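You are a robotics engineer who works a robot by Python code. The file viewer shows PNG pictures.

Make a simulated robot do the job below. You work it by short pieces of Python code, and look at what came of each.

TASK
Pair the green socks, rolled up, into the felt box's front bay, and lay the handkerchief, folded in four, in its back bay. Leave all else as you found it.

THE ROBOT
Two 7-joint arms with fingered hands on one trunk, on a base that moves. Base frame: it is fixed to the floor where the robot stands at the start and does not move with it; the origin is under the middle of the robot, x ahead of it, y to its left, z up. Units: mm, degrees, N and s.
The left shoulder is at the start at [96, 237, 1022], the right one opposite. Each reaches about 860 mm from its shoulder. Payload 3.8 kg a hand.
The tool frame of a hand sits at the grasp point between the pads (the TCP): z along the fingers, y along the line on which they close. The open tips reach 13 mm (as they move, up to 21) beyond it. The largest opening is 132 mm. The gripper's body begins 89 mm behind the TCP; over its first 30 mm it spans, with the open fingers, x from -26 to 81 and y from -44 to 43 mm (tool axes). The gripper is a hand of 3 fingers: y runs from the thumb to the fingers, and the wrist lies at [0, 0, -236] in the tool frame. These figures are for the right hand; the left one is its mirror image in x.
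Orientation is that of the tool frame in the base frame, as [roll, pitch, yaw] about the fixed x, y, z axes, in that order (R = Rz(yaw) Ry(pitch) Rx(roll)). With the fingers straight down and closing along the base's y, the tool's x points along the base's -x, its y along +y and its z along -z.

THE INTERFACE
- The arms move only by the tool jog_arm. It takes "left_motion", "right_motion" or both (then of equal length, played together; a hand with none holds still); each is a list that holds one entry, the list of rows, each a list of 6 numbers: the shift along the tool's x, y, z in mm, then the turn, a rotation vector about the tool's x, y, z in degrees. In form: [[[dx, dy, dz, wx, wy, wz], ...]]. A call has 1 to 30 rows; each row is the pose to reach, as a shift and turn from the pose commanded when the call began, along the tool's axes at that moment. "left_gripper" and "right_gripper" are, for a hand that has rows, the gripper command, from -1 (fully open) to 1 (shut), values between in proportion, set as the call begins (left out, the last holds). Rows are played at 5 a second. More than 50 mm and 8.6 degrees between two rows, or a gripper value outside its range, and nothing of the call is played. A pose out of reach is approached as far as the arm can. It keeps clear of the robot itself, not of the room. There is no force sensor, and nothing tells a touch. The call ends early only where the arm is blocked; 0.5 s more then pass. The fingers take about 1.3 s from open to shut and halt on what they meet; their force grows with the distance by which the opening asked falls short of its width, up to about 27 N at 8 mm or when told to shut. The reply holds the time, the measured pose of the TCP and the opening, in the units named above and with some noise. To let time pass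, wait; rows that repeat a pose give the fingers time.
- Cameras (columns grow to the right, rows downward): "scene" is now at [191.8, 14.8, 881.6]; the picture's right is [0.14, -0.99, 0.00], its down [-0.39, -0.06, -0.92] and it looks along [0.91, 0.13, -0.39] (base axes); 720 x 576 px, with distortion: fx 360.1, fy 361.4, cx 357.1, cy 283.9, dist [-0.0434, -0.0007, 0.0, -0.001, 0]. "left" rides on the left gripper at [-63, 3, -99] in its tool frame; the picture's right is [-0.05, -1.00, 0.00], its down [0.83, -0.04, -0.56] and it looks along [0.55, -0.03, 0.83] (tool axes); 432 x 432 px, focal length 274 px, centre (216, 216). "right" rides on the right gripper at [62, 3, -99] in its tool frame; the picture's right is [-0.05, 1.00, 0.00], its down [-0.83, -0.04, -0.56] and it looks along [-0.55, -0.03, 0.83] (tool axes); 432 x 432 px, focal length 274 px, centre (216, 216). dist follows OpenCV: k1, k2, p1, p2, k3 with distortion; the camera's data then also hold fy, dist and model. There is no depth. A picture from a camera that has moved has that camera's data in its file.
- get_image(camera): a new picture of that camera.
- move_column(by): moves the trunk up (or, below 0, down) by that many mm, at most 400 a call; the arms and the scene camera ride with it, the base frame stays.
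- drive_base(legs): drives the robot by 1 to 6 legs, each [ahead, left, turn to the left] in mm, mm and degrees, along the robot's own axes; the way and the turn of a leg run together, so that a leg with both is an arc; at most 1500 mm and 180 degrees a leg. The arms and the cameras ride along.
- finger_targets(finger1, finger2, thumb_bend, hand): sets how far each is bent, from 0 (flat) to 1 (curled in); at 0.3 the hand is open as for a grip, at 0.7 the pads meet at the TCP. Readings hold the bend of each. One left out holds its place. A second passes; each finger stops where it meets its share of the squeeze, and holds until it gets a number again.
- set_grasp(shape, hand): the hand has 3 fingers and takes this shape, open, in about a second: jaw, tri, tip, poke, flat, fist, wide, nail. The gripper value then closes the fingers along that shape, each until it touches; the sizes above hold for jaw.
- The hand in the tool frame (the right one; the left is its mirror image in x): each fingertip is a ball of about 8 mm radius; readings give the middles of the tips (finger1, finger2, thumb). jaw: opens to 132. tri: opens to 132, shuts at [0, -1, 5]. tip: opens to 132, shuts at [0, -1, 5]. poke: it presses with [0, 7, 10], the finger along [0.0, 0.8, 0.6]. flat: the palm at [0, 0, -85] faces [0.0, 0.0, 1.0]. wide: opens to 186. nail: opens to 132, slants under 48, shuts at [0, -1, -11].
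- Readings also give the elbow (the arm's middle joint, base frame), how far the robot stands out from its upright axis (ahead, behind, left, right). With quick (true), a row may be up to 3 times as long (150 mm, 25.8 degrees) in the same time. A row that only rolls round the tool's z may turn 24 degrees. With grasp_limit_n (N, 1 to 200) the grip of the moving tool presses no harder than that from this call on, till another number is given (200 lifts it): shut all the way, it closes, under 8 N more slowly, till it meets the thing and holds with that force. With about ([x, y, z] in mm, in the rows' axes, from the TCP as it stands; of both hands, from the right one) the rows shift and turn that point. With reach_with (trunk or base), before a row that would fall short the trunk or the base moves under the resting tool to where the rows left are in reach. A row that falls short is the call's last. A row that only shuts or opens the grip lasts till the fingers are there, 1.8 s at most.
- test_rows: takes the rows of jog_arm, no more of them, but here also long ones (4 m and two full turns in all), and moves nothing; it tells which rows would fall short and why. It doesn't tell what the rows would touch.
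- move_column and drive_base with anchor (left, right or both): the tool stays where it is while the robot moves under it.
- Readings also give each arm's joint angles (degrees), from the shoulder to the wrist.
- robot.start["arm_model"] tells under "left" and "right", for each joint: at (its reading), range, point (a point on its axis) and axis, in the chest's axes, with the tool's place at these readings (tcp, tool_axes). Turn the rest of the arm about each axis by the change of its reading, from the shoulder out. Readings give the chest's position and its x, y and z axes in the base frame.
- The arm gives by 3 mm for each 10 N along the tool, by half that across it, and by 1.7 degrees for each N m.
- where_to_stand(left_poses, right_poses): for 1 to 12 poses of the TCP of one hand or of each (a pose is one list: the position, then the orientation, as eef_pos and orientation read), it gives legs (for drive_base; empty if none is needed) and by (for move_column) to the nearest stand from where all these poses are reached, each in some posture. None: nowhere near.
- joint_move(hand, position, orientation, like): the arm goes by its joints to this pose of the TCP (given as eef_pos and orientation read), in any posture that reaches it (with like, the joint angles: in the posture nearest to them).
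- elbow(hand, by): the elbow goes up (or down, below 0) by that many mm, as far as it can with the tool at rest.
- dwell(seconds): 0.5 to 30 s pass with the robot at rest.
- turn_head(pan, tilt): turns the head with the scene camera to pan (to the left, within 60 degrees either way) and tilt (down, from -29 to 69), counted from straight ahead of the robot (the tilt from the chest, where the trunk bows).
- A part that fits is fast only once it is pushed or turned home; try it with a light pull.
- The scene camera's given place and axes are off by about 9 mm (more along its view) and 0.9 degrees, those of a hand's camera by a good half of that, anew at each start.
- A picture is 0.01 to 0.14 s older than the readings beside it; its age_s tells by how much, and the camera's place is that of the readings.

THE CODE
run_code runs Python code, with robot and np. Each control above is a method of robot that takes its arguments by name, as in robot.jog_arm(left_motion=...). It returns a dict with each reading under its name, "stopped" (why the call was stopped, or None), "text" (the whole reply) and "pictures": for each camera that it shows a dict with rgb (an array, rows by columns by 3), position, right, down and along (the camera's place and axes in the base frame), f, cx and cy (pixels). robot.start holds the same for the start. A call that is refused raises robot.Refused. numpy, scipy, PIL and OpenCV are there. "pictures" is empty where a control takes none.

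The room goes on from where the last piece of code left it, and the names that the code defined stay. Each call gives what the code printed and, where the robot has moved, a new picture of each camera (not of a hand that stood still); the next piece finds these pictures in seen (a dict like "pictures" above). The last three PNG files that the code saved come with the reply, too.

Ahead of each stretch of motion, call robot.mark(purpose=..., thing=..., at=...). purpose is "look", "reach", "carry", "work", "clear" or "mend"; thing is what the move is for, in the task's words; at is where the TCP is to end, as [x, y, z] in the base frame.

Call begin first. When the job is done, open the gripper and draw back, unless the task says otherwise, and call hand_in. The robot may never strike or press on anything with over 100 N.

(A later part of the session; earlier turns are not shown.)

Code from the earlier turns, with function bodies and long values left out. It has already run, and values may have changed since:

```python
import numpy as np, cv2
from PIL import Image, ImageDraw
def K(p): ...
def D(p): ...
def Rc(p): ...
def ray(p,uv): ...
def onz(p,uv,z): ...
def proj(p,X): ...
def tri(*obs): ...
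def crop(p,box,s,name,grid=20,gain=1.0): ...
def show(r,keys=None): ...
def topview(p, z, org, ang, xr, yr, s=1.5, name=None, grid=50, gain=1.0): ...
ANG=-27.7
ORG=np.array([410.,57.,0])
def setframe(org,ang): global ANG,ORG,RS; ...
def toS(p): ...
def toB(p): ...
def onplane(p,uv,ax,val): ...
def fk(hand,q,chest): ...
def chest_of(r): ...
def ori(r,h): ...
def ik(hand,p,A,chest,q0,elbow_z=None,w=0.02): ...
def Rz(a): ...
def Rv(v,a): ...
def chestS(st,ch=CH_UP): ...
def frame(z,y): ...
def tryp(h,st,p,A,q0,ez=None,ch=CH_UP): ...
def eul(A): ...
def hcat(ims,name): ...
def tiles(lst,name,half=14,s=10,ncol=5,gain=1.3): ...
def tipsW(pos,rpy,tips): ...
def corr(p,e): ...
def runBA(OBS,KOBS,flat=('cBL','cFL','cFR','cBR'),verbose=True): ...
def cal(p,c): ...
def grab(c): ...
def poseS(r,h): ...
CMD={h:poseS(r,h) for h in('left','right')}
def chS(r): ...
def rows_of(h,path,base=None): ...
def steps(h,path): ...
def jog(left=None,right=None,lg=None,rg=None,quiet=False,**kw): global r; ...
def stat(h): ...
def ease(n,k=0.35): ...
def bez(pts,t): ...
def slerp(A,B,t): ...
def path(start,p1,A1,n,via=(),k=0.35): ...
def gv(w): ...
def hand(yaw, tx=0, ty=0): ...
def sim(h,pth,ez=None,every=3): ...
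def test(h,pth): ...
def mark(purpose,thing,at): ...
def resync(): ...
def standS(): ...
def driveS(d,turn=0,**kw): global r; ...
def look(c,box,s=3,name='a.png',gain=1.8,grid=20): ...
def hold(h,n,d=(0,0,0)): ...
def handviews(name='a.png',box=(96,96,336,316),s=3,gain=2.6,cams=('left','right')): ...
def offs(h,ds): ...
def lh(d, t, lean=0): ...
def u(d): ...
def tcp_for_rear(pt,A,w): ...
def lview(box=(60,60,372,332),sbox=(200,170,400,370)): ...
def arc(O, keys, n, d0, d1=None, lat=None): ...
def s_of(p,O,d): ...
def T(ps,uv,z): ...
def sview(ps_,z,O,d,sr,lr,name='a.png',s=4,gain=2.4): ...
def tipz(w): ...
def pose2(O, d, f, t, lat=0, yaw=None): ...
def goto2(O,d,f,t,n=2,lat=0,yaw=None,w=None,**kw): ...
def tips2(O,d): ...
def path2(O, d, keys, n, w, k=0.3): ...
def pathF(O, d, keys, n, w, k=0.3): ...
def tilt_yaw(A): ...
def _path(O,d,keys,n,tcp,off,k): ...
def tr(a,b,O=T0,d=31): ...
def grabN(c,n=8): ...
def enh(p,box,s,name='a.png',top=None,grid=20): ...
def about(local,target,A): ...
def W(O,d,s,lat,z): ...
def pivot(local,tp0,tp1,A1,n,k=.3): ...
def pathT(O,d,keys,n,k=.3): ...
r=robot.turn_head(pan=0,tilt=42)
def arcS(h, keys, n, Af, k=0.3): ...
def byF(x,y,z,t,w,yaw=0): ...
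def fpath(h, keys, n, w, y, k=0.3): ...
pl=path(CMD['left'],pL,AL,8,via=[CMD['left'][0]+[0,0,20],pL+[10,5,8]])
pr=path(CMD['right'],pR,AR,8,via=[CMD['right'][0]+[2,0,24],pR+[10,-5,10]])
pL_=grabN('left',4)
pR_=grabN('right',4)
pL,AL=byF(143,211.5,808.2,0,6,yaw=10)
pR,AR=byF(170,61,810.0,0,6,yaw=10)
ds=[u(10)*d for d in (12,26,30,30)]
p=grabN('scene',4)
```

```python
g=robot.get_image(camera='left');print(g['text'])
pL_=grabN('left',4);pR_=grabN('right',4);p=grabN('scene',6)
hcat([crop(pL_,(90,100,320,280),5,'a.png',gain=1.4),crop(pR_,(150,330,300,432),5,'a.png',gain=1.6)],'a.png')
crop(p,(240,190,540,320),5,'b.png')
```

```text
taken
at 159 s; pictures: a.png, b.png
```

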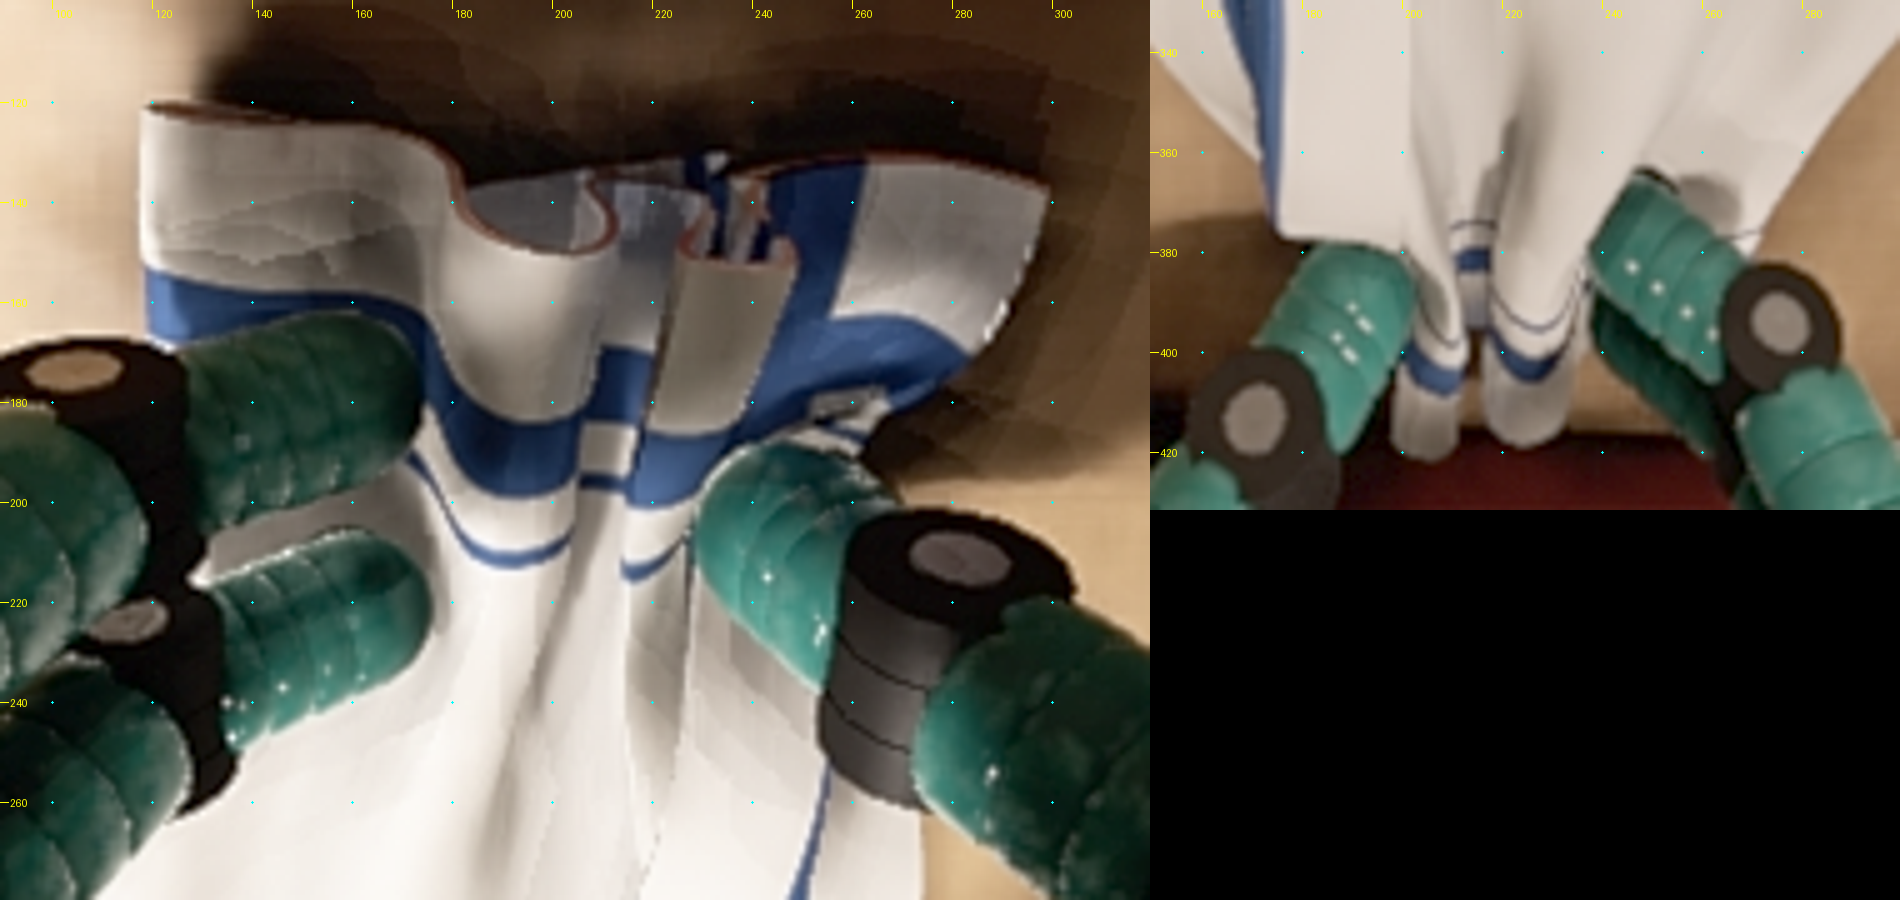

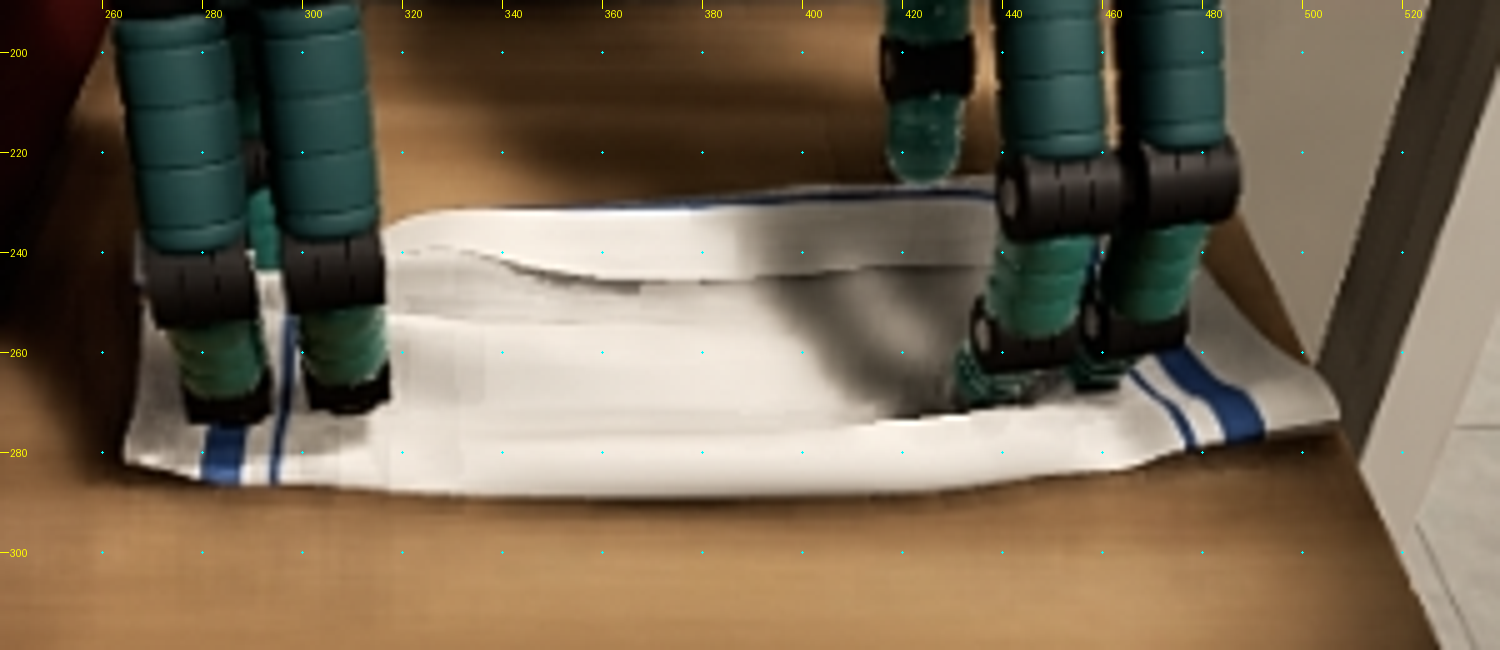

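```python
print(g.keys())
print(r['text'])
r=robot.dwell(seconds=0.5);print(r['text']);stat('left');stat('right')
```

```text
dict_keys(['stopped', 'text', 'taken', 'pictures'])
clock: 158.5
left_eef_pos: [674.4, 168.1, 815.3]
left_orientation: [180.0, 0.1, -108.2]
left_width: 58.1
left_shape: jaw
left_bend: [0.53, 0.53, 0.51]
left_fingertips: [[-11.8, 36.7, 5.3], [12.5, 37.3, 5.5], [0.0, -36.0, 2.7]]
left_joint angles: [84.8, 32.8, -86.6, 75.5, -93.2, 72.2, 70.2]
left_elbow: [637.9, 447.7, 1144.9]
right_eef_pos: [627.4, 21.1, 814.8]
right_orientation: [179.8, 0.0, -108.0]
right_width: 70.0
right_shape: jaw
right_bend: [0.5, 0.47, 0.49]
right_fingertips: [[11.0, 42.1, 4.9], [-11.9, 46.8, 4.8], [0.1, -43.2, 3.8]]
right_joint angles: [82.0, 30.9, -80.9, 67.8, 84.5, -75.5, -136.1]
right_elbow: [354.0, -76.9, 1125.2]
left joints allow a turn about the tool's z of: [240.0, -100.0]
right joints allow a turn about the tool's z of: [310.0, -30.0]
trunk travel left (down, up): [-480.0, 2.0]
robot x, y, heading: [199.0, 339.7, -28.1]
stands out: [605.0, 280.0, 375.0, 368.0]
chest position: [180.8, 350.1, 1182.6]
chest axes: [[0.8756, -0.4655, -0.1289], [0.4694, 0.883, 0.0], [0.1138, -0.0605, 0.9917]]
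head pan, tilt: [0.1, 42.0]
clock: 159.5
left_eef_pos: [674.2, 168.1, 815.6]
left_orientation: [180.0, 0.1, -108.2]
left_width: 28.3
left_shape: jaw
left_bend: [0.62, 0.62, 0.62]
left_fingertips: [[-12.6, 21.9, 4.3], [11.8, 20.9, 4.4], [-0.5, -20.8, 3.2]]
left_joint angles: [84.8, 32.8, -86.6, 75.5, -93.2, 72.2, 70.3]
left_elbow: [637.9, 447.7, 1144.9]
right_eef_pos: [627.3, 21.0, 815.0]
right_orientation: [179.8, 0.0, -108.0]
right_width: 66.1
right_shape: jaw
right_bend: [0.51, 0.5, 0.5]
right_fingertips: [[12.1, 40.3, 5.8], [-12.2, 42.2, 4.2], [0.1, -43.2, 3.8]]
right_joint angles: [82.0, 30.9, -80.9, 67.8, 84.5, -75.6, -136.2]
right_elbow: [354.0, -76.9, 1125.2]
trunk travel left (down, up): [-480.0, 2.0]
robot x, y, heading: [199.0, 339.7, -28.1]
stands out: [605.0, 280.0, 375.0, 368.0]
chest position: [180.7, 350.2, 1182.6]
chest axes: [[0.8756, -0.4655, -0.1287], [0.4694, 0.883, 0.0], [0.1136, -0.0604, 0.9917]]
head pan, tilt: [0.1, 42.0]
left at [183.1 221.1 815.6] off [-0.2  2.5  2.4] ang 0.1 w 28.3 bend [0.62, 0.62, 0.62] tips [[159.4, 229.8, 811.3], [164.6, 205.9, 811.2], [203.5, 225.2, 812.4]] elbow [  19.4  450.7 1144.9] q [84.8, 32.8, -86.6, 75.5, -93.2, 72.2, 70.3]
right at [211.   69.3 815. ] off [0.7 1.2 0. ] ang 0.2 w 66.1 bend [0.51, 0.5, 0.5] tips [[173.5, 50.3, 809.3], [167.3, 73.9, 810.9], [253.6, 76.7, 811.0]] elbow [  16.1 -145.8 1125.2] q [82.0, 30.9, -80.9, 67.8, 84.5, -75.6, -136.2]
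at 160 s; pictures: scene, left
```

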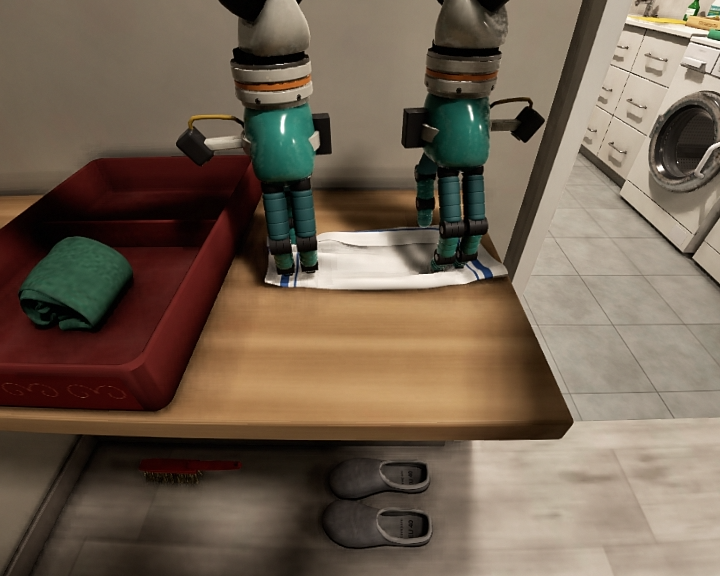

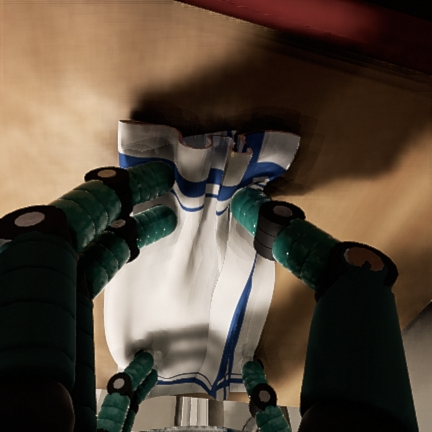

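```python
pl=path(CMD['left'],CMD['left'][0]+[-22,2,26],lh(2,0),5,via=[CMD['left'][0]+[0,0,20]])
pr=path(CMD['right'],CMD['right'][0]+[-22,-18,25],lh(6,0),5,via=[CMD['right'][0]+[0,0,20]])
print(steps('left',pl),steps('right',pr))
mark('mend','take the handkerchief by its fold to hang it out',pl[-1][0])
jog(left=pl,right=pr)
p=grabN('scene',4)
hcat([topview(p,804,ORG,ANG,(0,360),(-60,360),2.5,grid=50)],'top.png')
pL_=grabN('left',3);pR_=grabN('right',3)
hcat([topview(pL_,804,ORG,ANG,(90,280),(120,290),5,grid=20,gain=1.2),topview(pR_,804,ORG,ANG,(90,280),(-20,150),5,grid=20,gain=1.5)],'b.png')
```

```text
[8.2 1.9] [9.8 0.9]
left at [160.1 221.  841.8] off [-1.3  0.4  2.6] ang 0.2 w 64.3 bend [0.5, 0.51, 0.5] tips [[118.9, 232.4, 836.7], [120.4, 207.3, 836.7], [200.8, 222.2, 837.4]] elbow [  16.3  469.5 1160.1] q [86.7, 37.0, -86.1, 84.8, -93.0, 73.9, 67.8]
right at [189.7  51.1 840.1] off [1.3 1.  0.1] ang 0.5 w 66.2 bend [0.5, 0.5, 0.5] tips [[150.8, 34.8, 834.8], [147.4, 58.2, 834.4], [232.7, 55.7, 836.6]] elbow [  15.3 -179.2 1147. ] q [83.1, 38.1, -81.1, 79.6, 84.8, -76.4, -127.4]
at 161 s; pictures: scene, right, left, top.png, b.png
```

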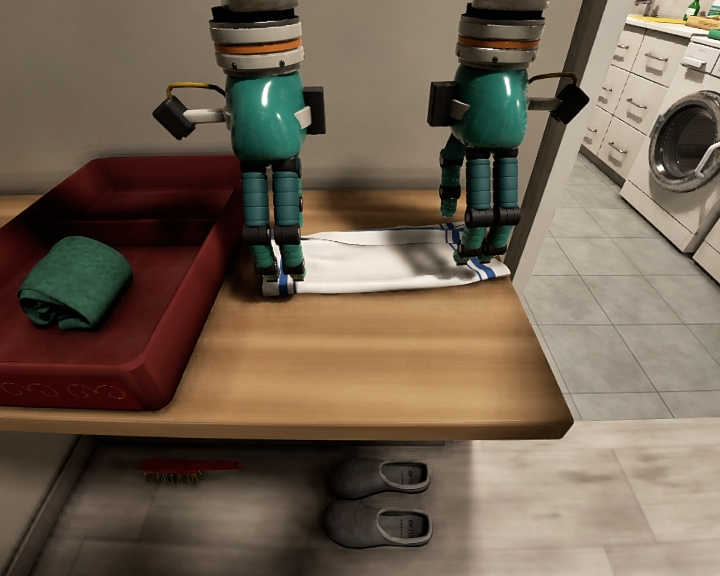

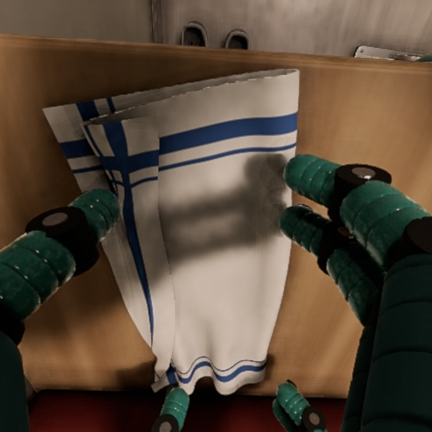

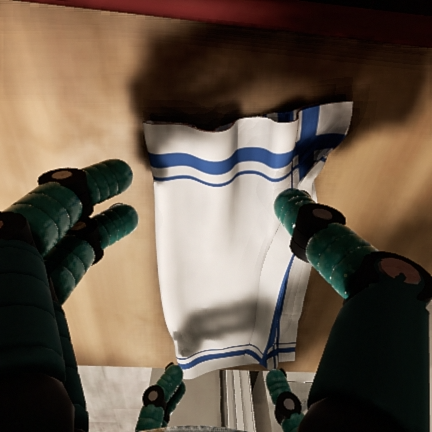

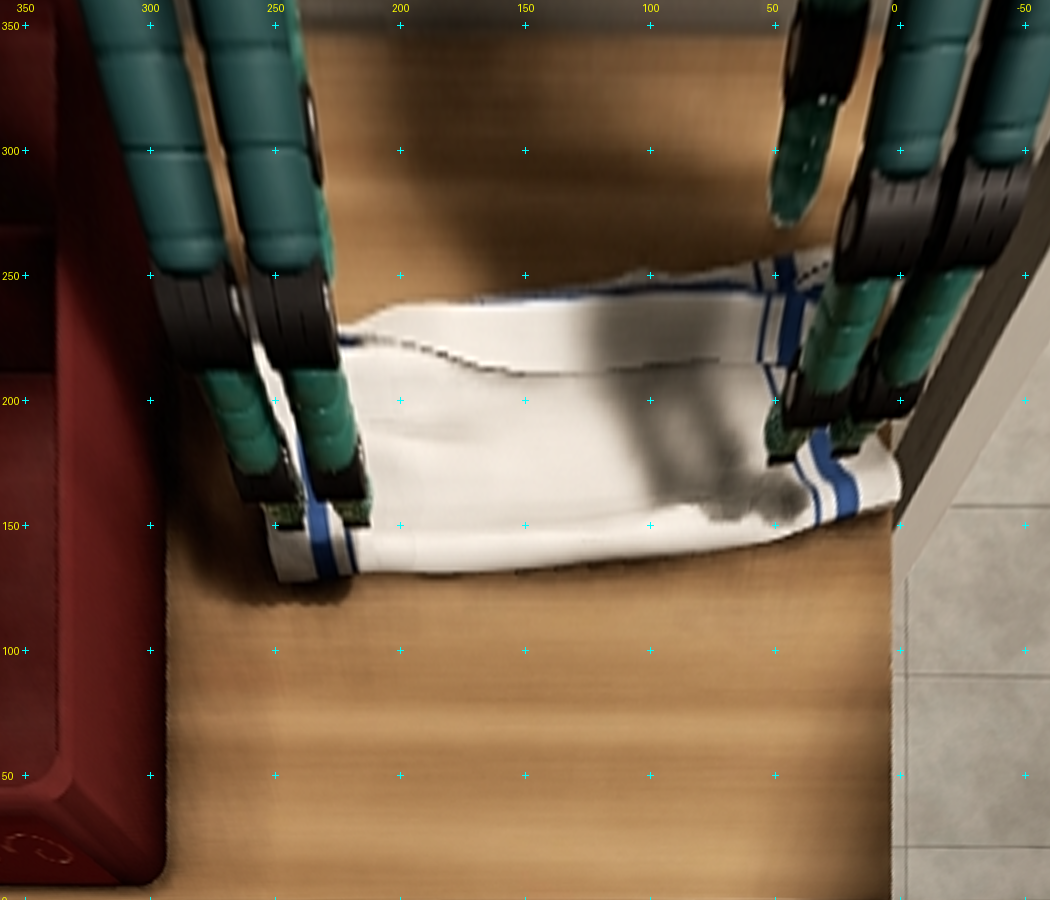

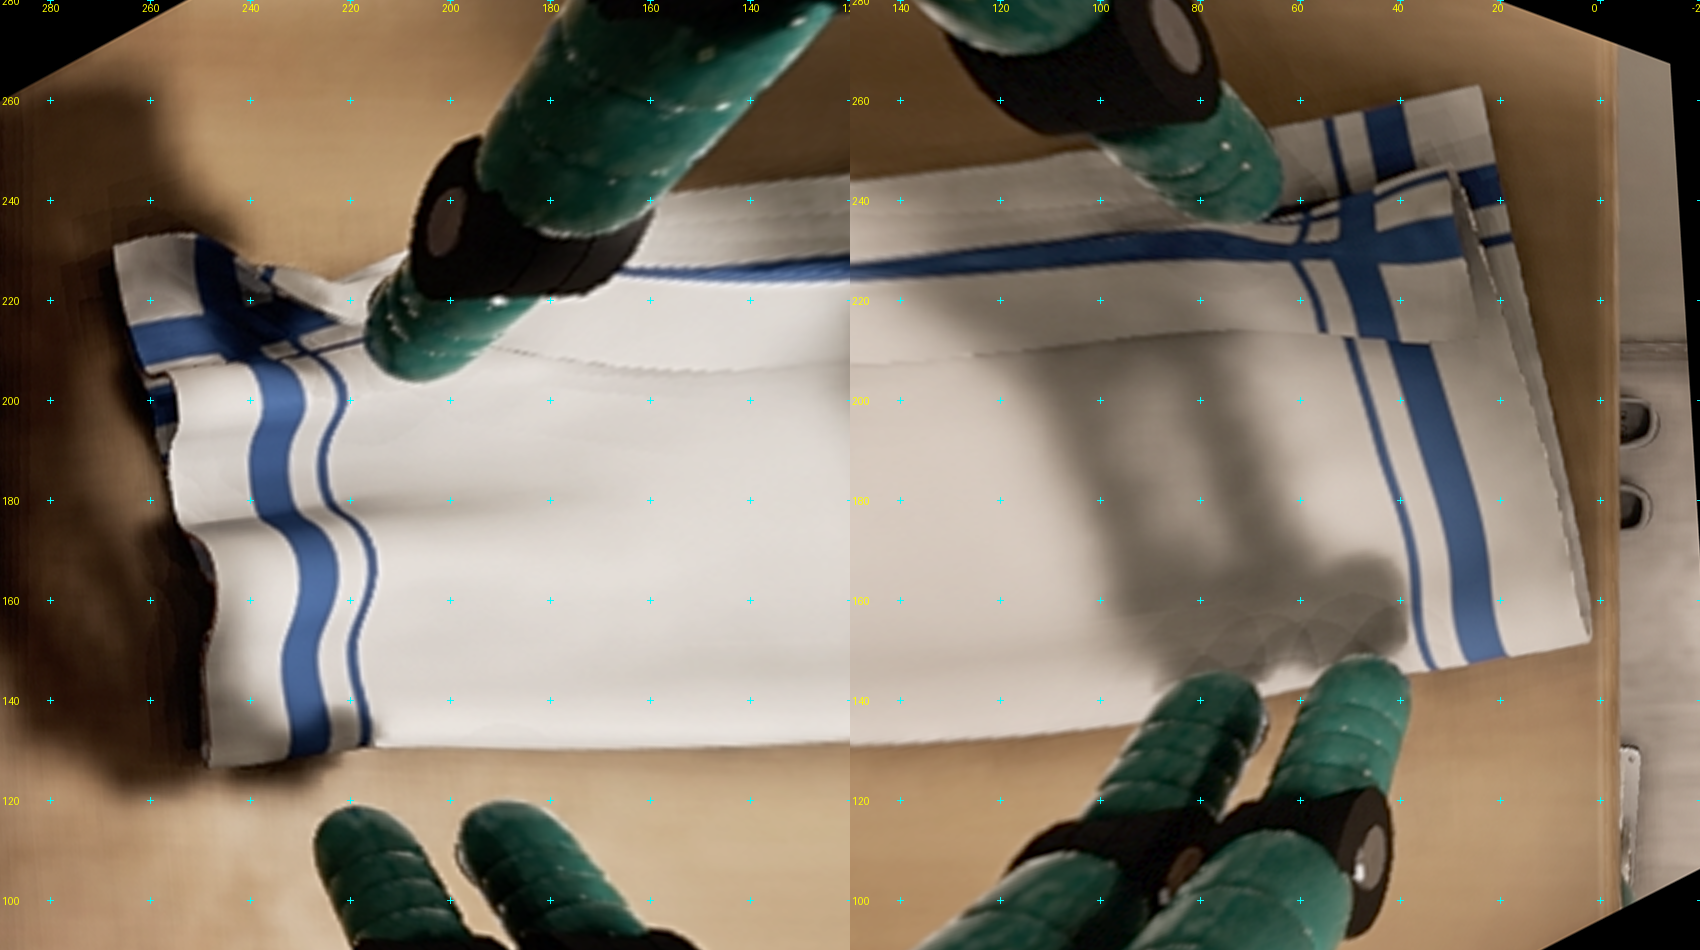

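```python
pL_=grabN('left',8);pR_=grabN('right',8);p=grabN('scene',8)
crop(pL_,(130,85,370,215),7,'a.png',gain=2.2)
hcat([crop(pR_,(140,340,290,410),7,'b.png',gain=1.8),crop(p,(250,225,340,310),8,'b.png',gain=1.5)],'b.png')
```

```text
at 161 s; pictures: a.png, b.png
```

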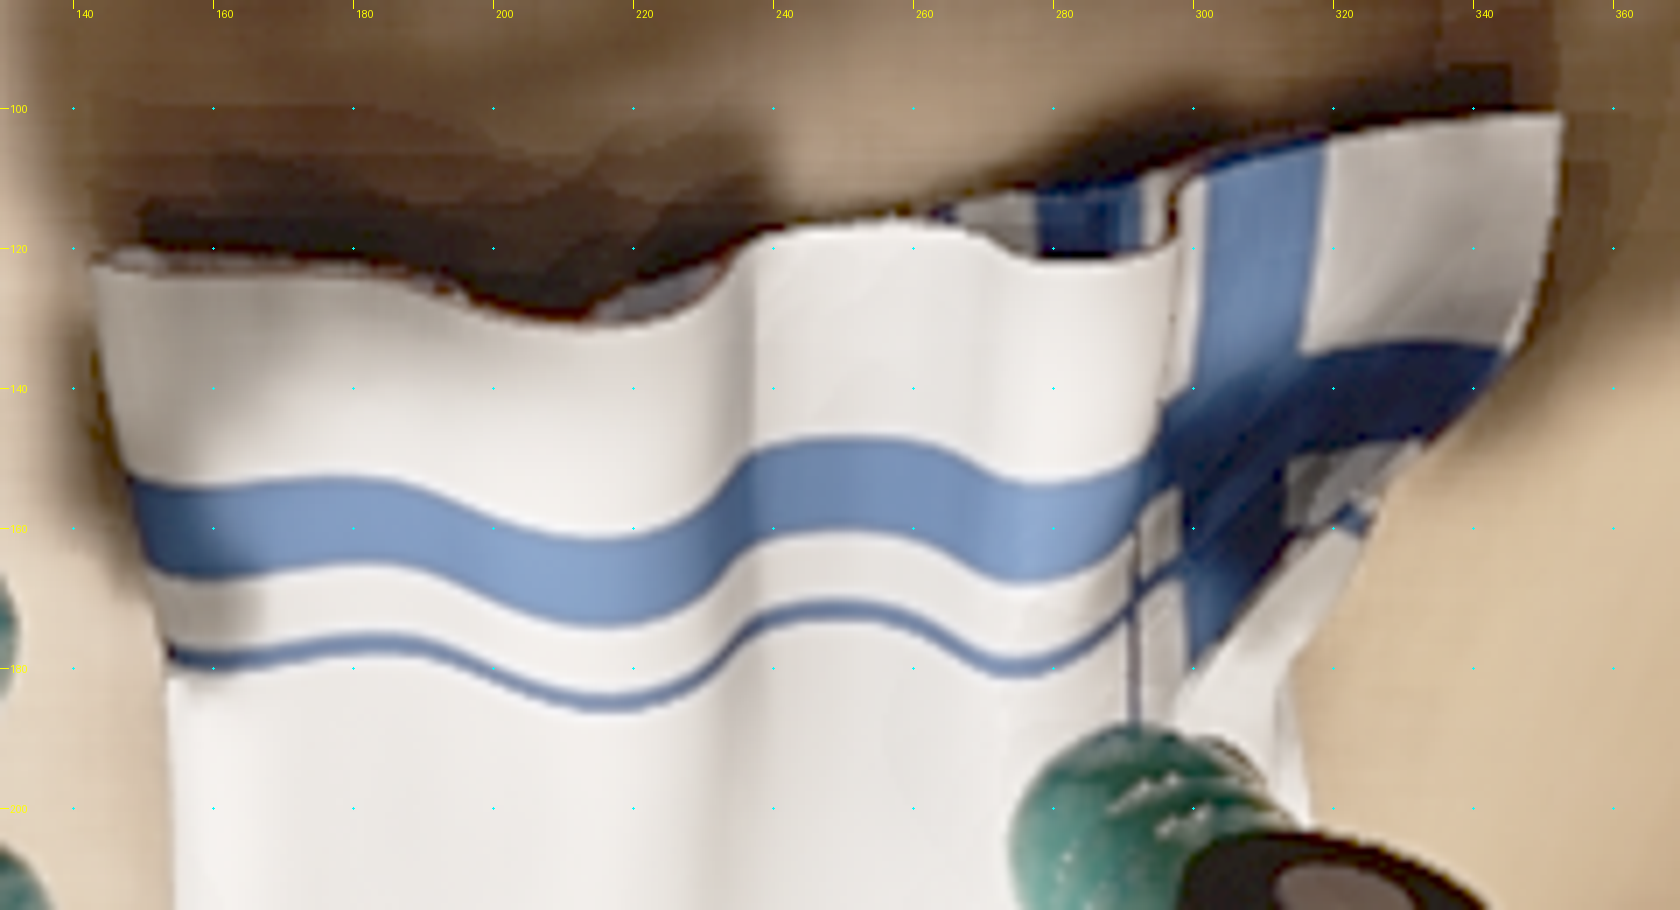

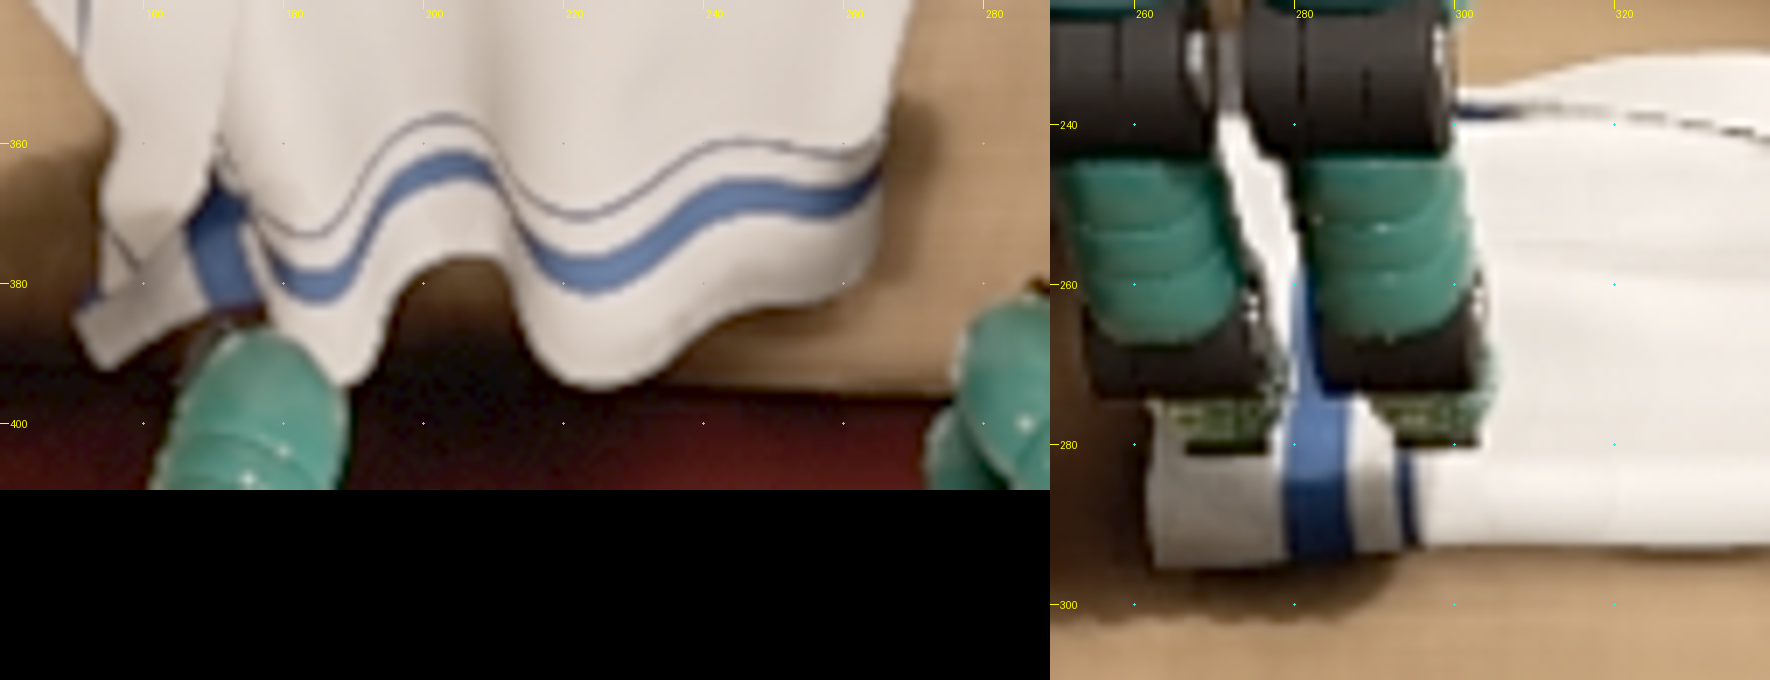

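```python
pR,AR=byF(166.5,114,809.6,2.6,59,yaw=6)
pL,AL=np.array([152,229,842.]),lh(2,0)
pr=path(CMD['right'],pR,AR,9,via=[[196,95,845],pR+[0,0,22]])
pl=path(CMD['left'],pL,AL,9)
print(steps('right',pr),pR+AR@np.array([0,-37.5,4]));test('right',pr)
mark('mend','even out the two layers of the handkerchief',pR)
jog(left=pl,right=pr,lg=gv(27),rg=gv(59))
pR_=grabN('right',3);p=grabN('scene',3)
hcat([topview(pR_,803,ORG,ANG,(90,280),(-20,280),4,grid=20,gain=1.5)],'b.png')
```

```text
[12.4  0.3] [241.1 121.8 807.2]
every row is in reach
right fingertips at the last pose, as now bent (base frame): [[602.0, 72.0, 809.0], [611.0, 95.0, 809.0], [685.0, 52.0, 807.0]]
left at [152.5 230.9 843. ] off [0.5 1.9 1. ] ang 0.2 w 27.2 bend [0.62, 0.62, 0.62] tips [[130.0, 242.6, 838.1], [130.8, 217.3, 838.2], [174.4, 231.9, 839.5]] elbow [  15.9  482.  1170. ] q [87.2, 39.1, -87.3, 87.8, -92.5, 73.0, 68.7]
right at [204.4 118.7 815.5] off [0.4 0.7 2.6] ang 0.4 w 58.3 bend [0.52, 0.52, 0.52] tips [[168.4, 104.0, 812.2], [166.2, 127.4, 811.5], [241.9, 122.3, 809.8]] elbow [  20.3  -99.2 1124. ] q [83.9, 22.6, -80.3, 59.8, 86.0, -77.8, -131.9]
at 163 s; pictures: scene, right, left, b.png
```

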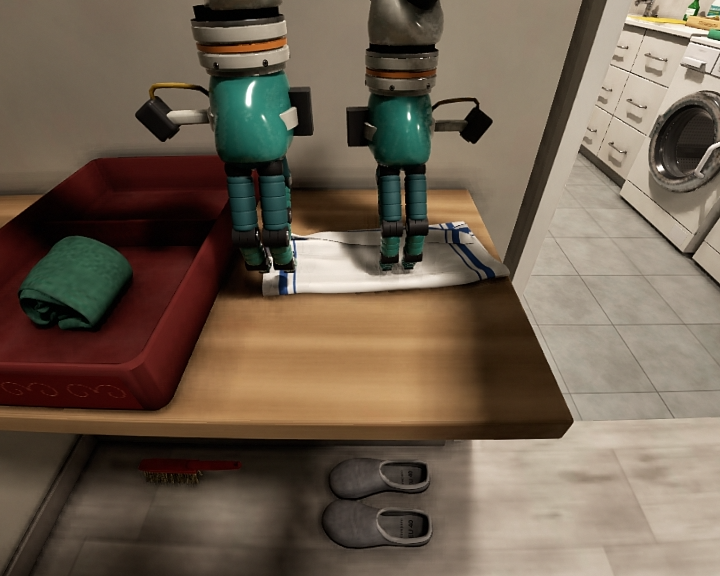

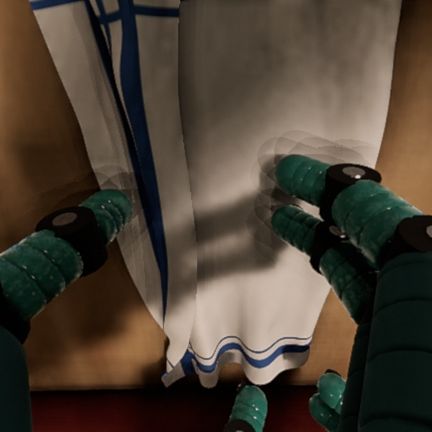

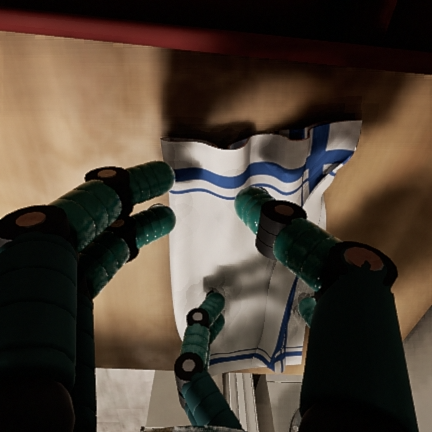

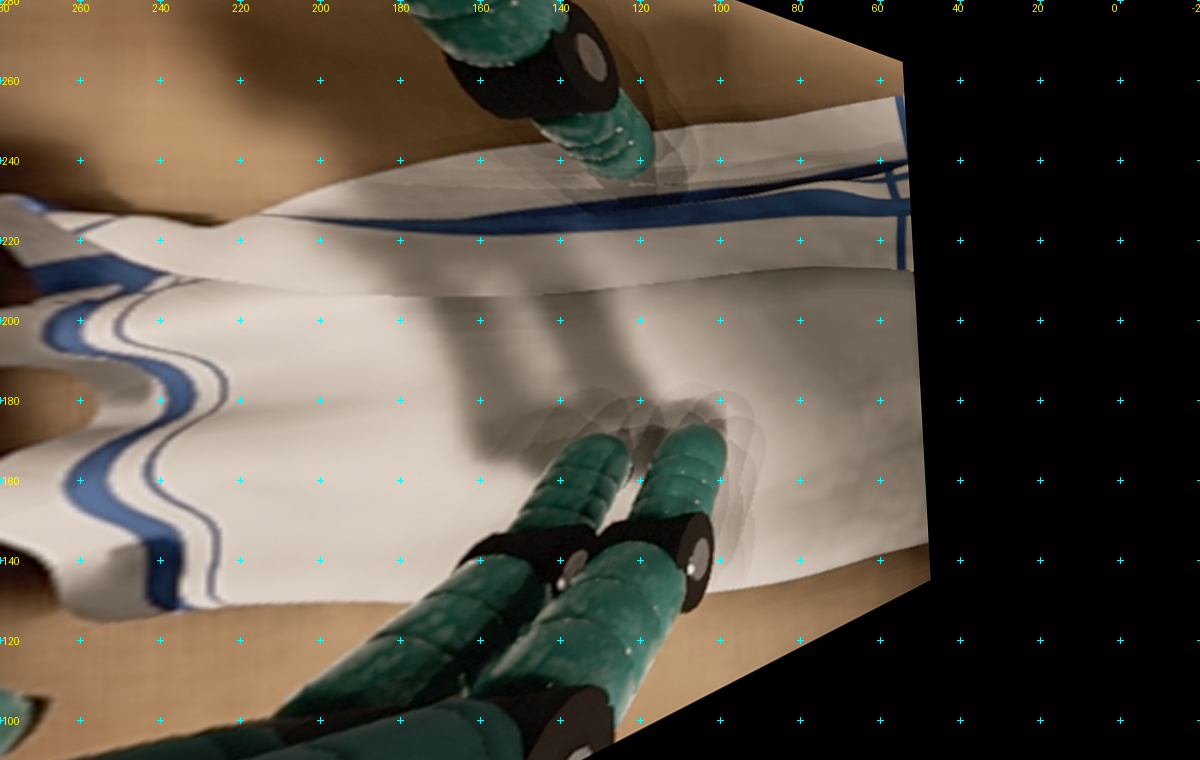

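```python
mark('mend','even out the two layers of the handkerchief',CMD['right'][0]+[0,0,-2])
jog(right=offs('right',[(-0.5,0,-2)]))
r=robot.finger_targets(finger1=0.405,finger2=0.405,hand='right');stat('right')
pR_=grabN('right',3);p=grabN('scene',3);pL_=grabN('left',3)
hcat([topview(pR_,803,ORG,ANG,(90,280),(40,280),4,grid=20,gain=1.5),topview(pL_,803,ORG,ANG,(90,280),(80,280),4,grid=20,gain=1.3)],'b.png')
hcat([topview(p,803,ORG,ANG,(90,280),(-20,280),4,grid=20)],'top.png')
```

```text
right at [204.2 118.8 815.2] off [0.7 0.9 4.3] ang 0.9 w 58.2 bend [0.52, 0.52, 0.53] tips [[168.2, 104.2, 811.5], [166.1, 127.6, 810.9], [241.8, 122.3, 809.8]] elbow [  20.8 -100.7 1123.2] q [83.8, 22.9, -80.4, 60.5, 85.6, -77.5, -131.2]
right at [204.4 118.8 815.4] off [0.9 0.8 4.5] ang 1.0 w 80.6 bend [0.4, 0.4, 0.52] tips [[148.3, 101.3, 811.2], [146.2, 125.3, 810.7], [242.0, 122.2, 810.1]] elbow [  22.9 -100.4 1121.8] q [83.8, 23.0, -80.4, 60.7, 85.5, -77.4, -131.1]
at 165 s; pictures: scene, right, b.png, top.png
```

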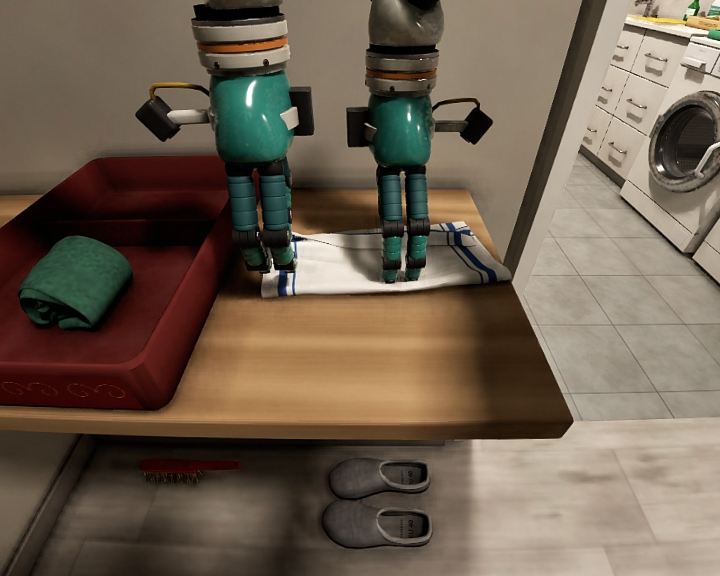

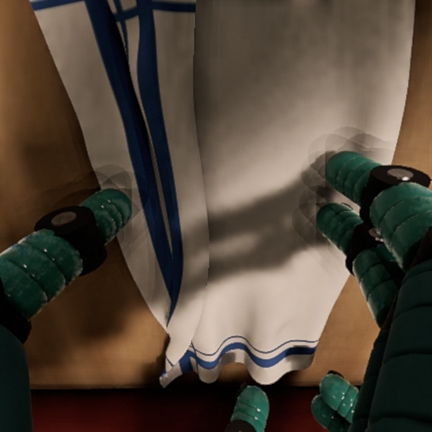

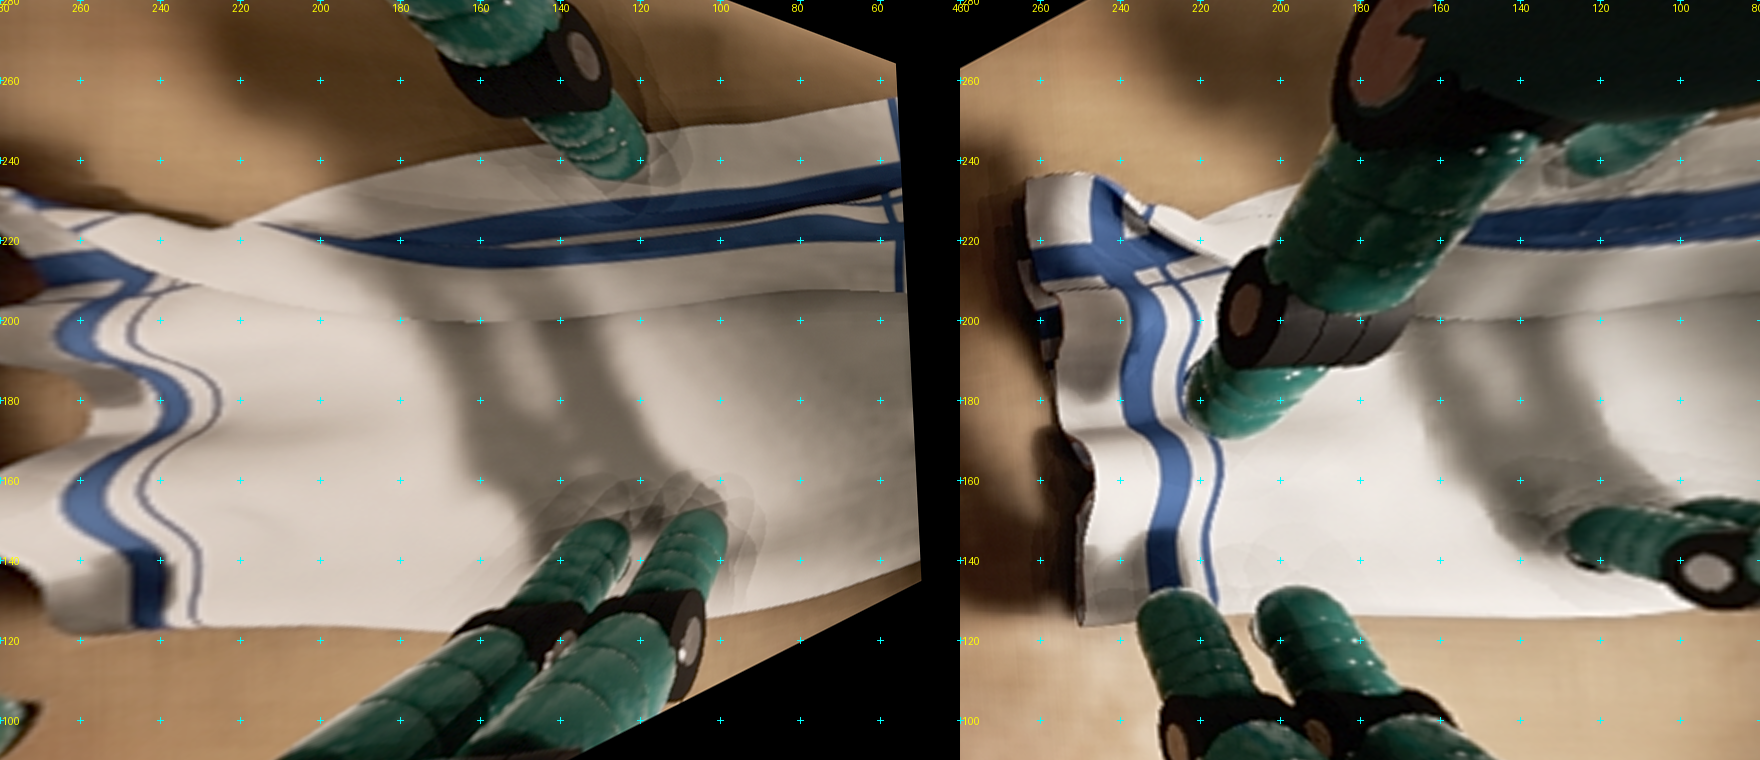

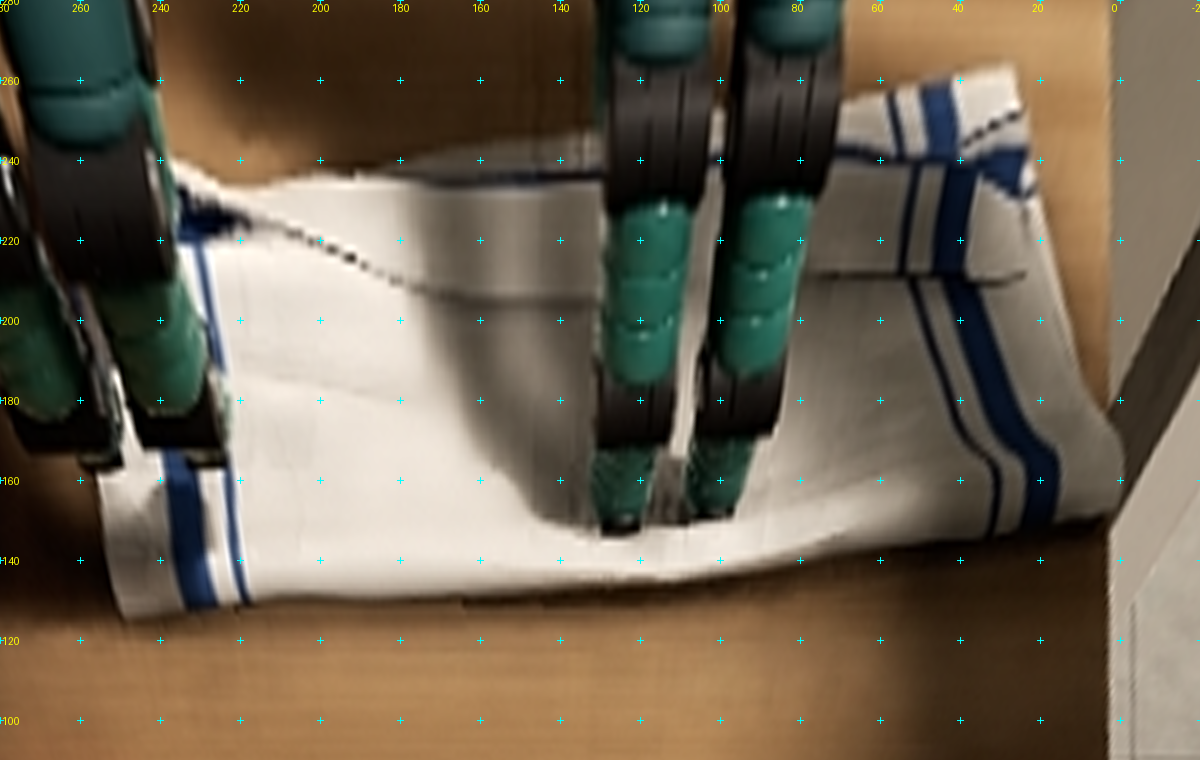

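```python
def planeview(p,p0,d,ur,zr,s=6,gain=1.5):
    # vertical plane through p0 (shelf xy) along d; columns = distance along d, rows = z
    us=ur[0]+np.arange(int((ur[1]-ur[0])*s))/s;zs=zr[1]-np.arange(int((zr[1]-zr[0])*s))/s
    d=np.array([d[0],d[1],0.]);d/=np.linalg.norm(d)
    P=np.array([p0[0],p0[1],0.])+us[None,:,None]*d+zs[:,None,None]*np.array([0,0,1.])
    Xf=P.reshape(-1,3)@Rz(ANG).T+np.array([ORG[0],ORG[1],0]);c=(Xf-np.array(p['position']))@Rc(p)
    xn=c[:,0]/c[:,2];yn=c[:,1]/c[:,2];dd=D(p);r2=xn*xn+yn*yn;f=1+dd[0]*r2+dd[1]*r2*r2
    u_=xn*f*p['f']+p['cx'];v=yn*f*p.get('fy',p['f'])+p['cy'];H,W=len(zs),len(us)
    rgb=(255*(p['rgb']/255.)**(1/gain)).astype(np.uint8)
    I=Image.fromarray(cv2.remap(rgb,u_.reshape(H,W).astype(np.float32),v.reshape(H,W).astype(np.float32),cv2.INTER_CUBIC));dr=ImageDraw.Draw(I)
    for a in range(int(np.ceil(ur[0]/10))*10,int(ur[1]),10):
        dr.text(((a-ur[0])*s,2),str(a),fill=(255,255,0))
        for z in range(int(np.ceil(zr[0]/10))*10,int(zr[1]),10):
            cx,cy=(a-ur[0])*s,(zr[1]-z)*s;dr.ellipse([cx-1,cy-1,cx+1,cy+1],fill=(0,255,255))
    for z in range(int(np.ceil(zr[0]/10))*10,int(zr[1]),10): dr.text((2,(zr[1]-z)*s-5),str(z),fill=(255,255,0))
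    return I
pR_=grabN('right',8);pL_=grabN('left',8)
planeview(pR_,(125,250),(1,0.13),(-15,135),(785,845),9).save('a.png')
crop(pL_,(150,105,380,215),7,'b.png',gain=2.2)
```

```text
at 165 s; pictures: a.png, b.png
```

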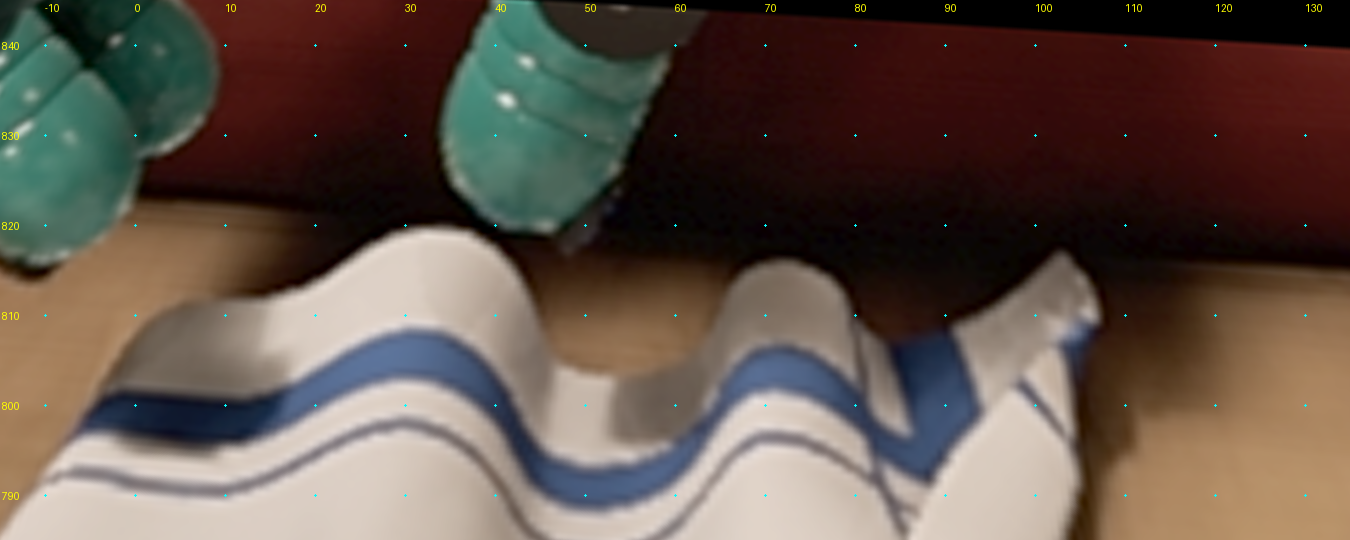

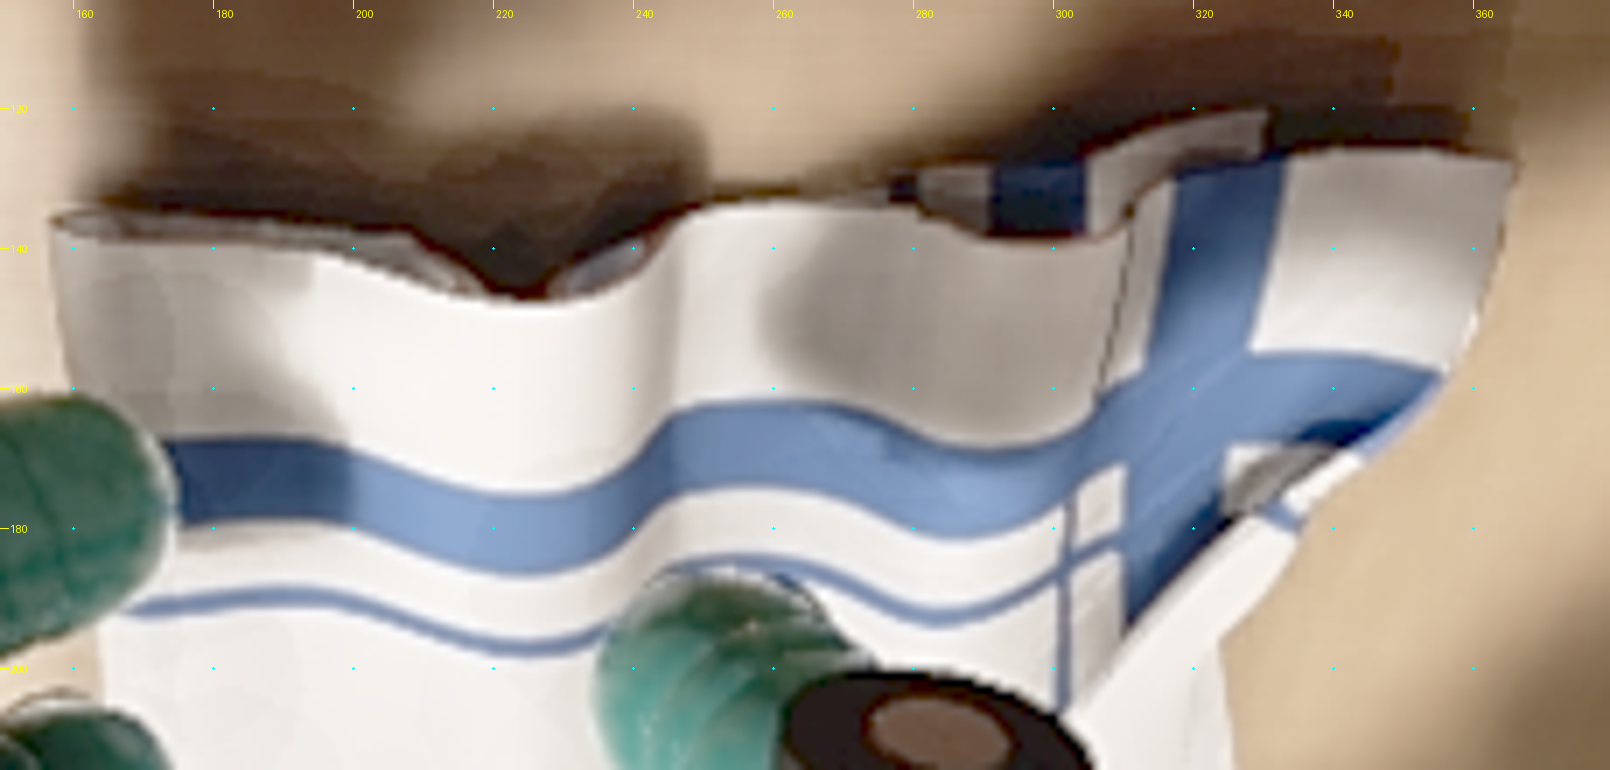

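```python
A=lh(6,1.7);p0,A0=CMD['right'];th=p0+A0@np.array([0,-37.5,4]);p1=th-A@np.array([0,-37.5,4])+[0,0,0.3]
jog(right=[(p1,A)])
r=robot.finger_targets(finger1=0.35,finger2=0.35,hand='right');stat('right')
pR_=grabN('right',3);p=grabN('scene',3);pL_=grabN('left',3)
hcat([topview(pR_,803,ORG,ANG,(90,280),(40,280),4,grid=20,gain=1.5),topview(pL_,803,ORG,ANG,(90,280),(80,280),4,grid=20,gain=1.3)],'b.png')
hcat([topview(p,803,ORG,ANG,(90,280),(-20,280),4,grid=20)],'top.png')
```

```text
right at [204.6 118.8 815. ] off [1.2 0.8 4.4] ang 0.9 w 80.7 bend [0.4, 0.4, 0.52] tips [[148.8, 100.8, 809.9], [146.4, 124.8, 809.4], [242.2, 122.5, 810.3]] elbow [  20.8 -104.5 1125. ] q [83.8, 23.5, -80.6, 62.0, 84.7, -76.8, -130.4]
right at [204.9 118.7 815.1] off [1.5 0.8 4.5] ang 0.9 w 89.3 bend [0.35, 0.35, 0.46] tips [[140.9, 99.0, 809.5], [138.4, 123.9, 810.6], [242.6, 122.5, 810.4]] elbow [  20.8 -104.5 1125. ] q [83.8, 23.5, -80.6, 61.9, 84.7, -76.8, -130.5]
at 166 s; pictures: scene, right, b.png, top.png
```

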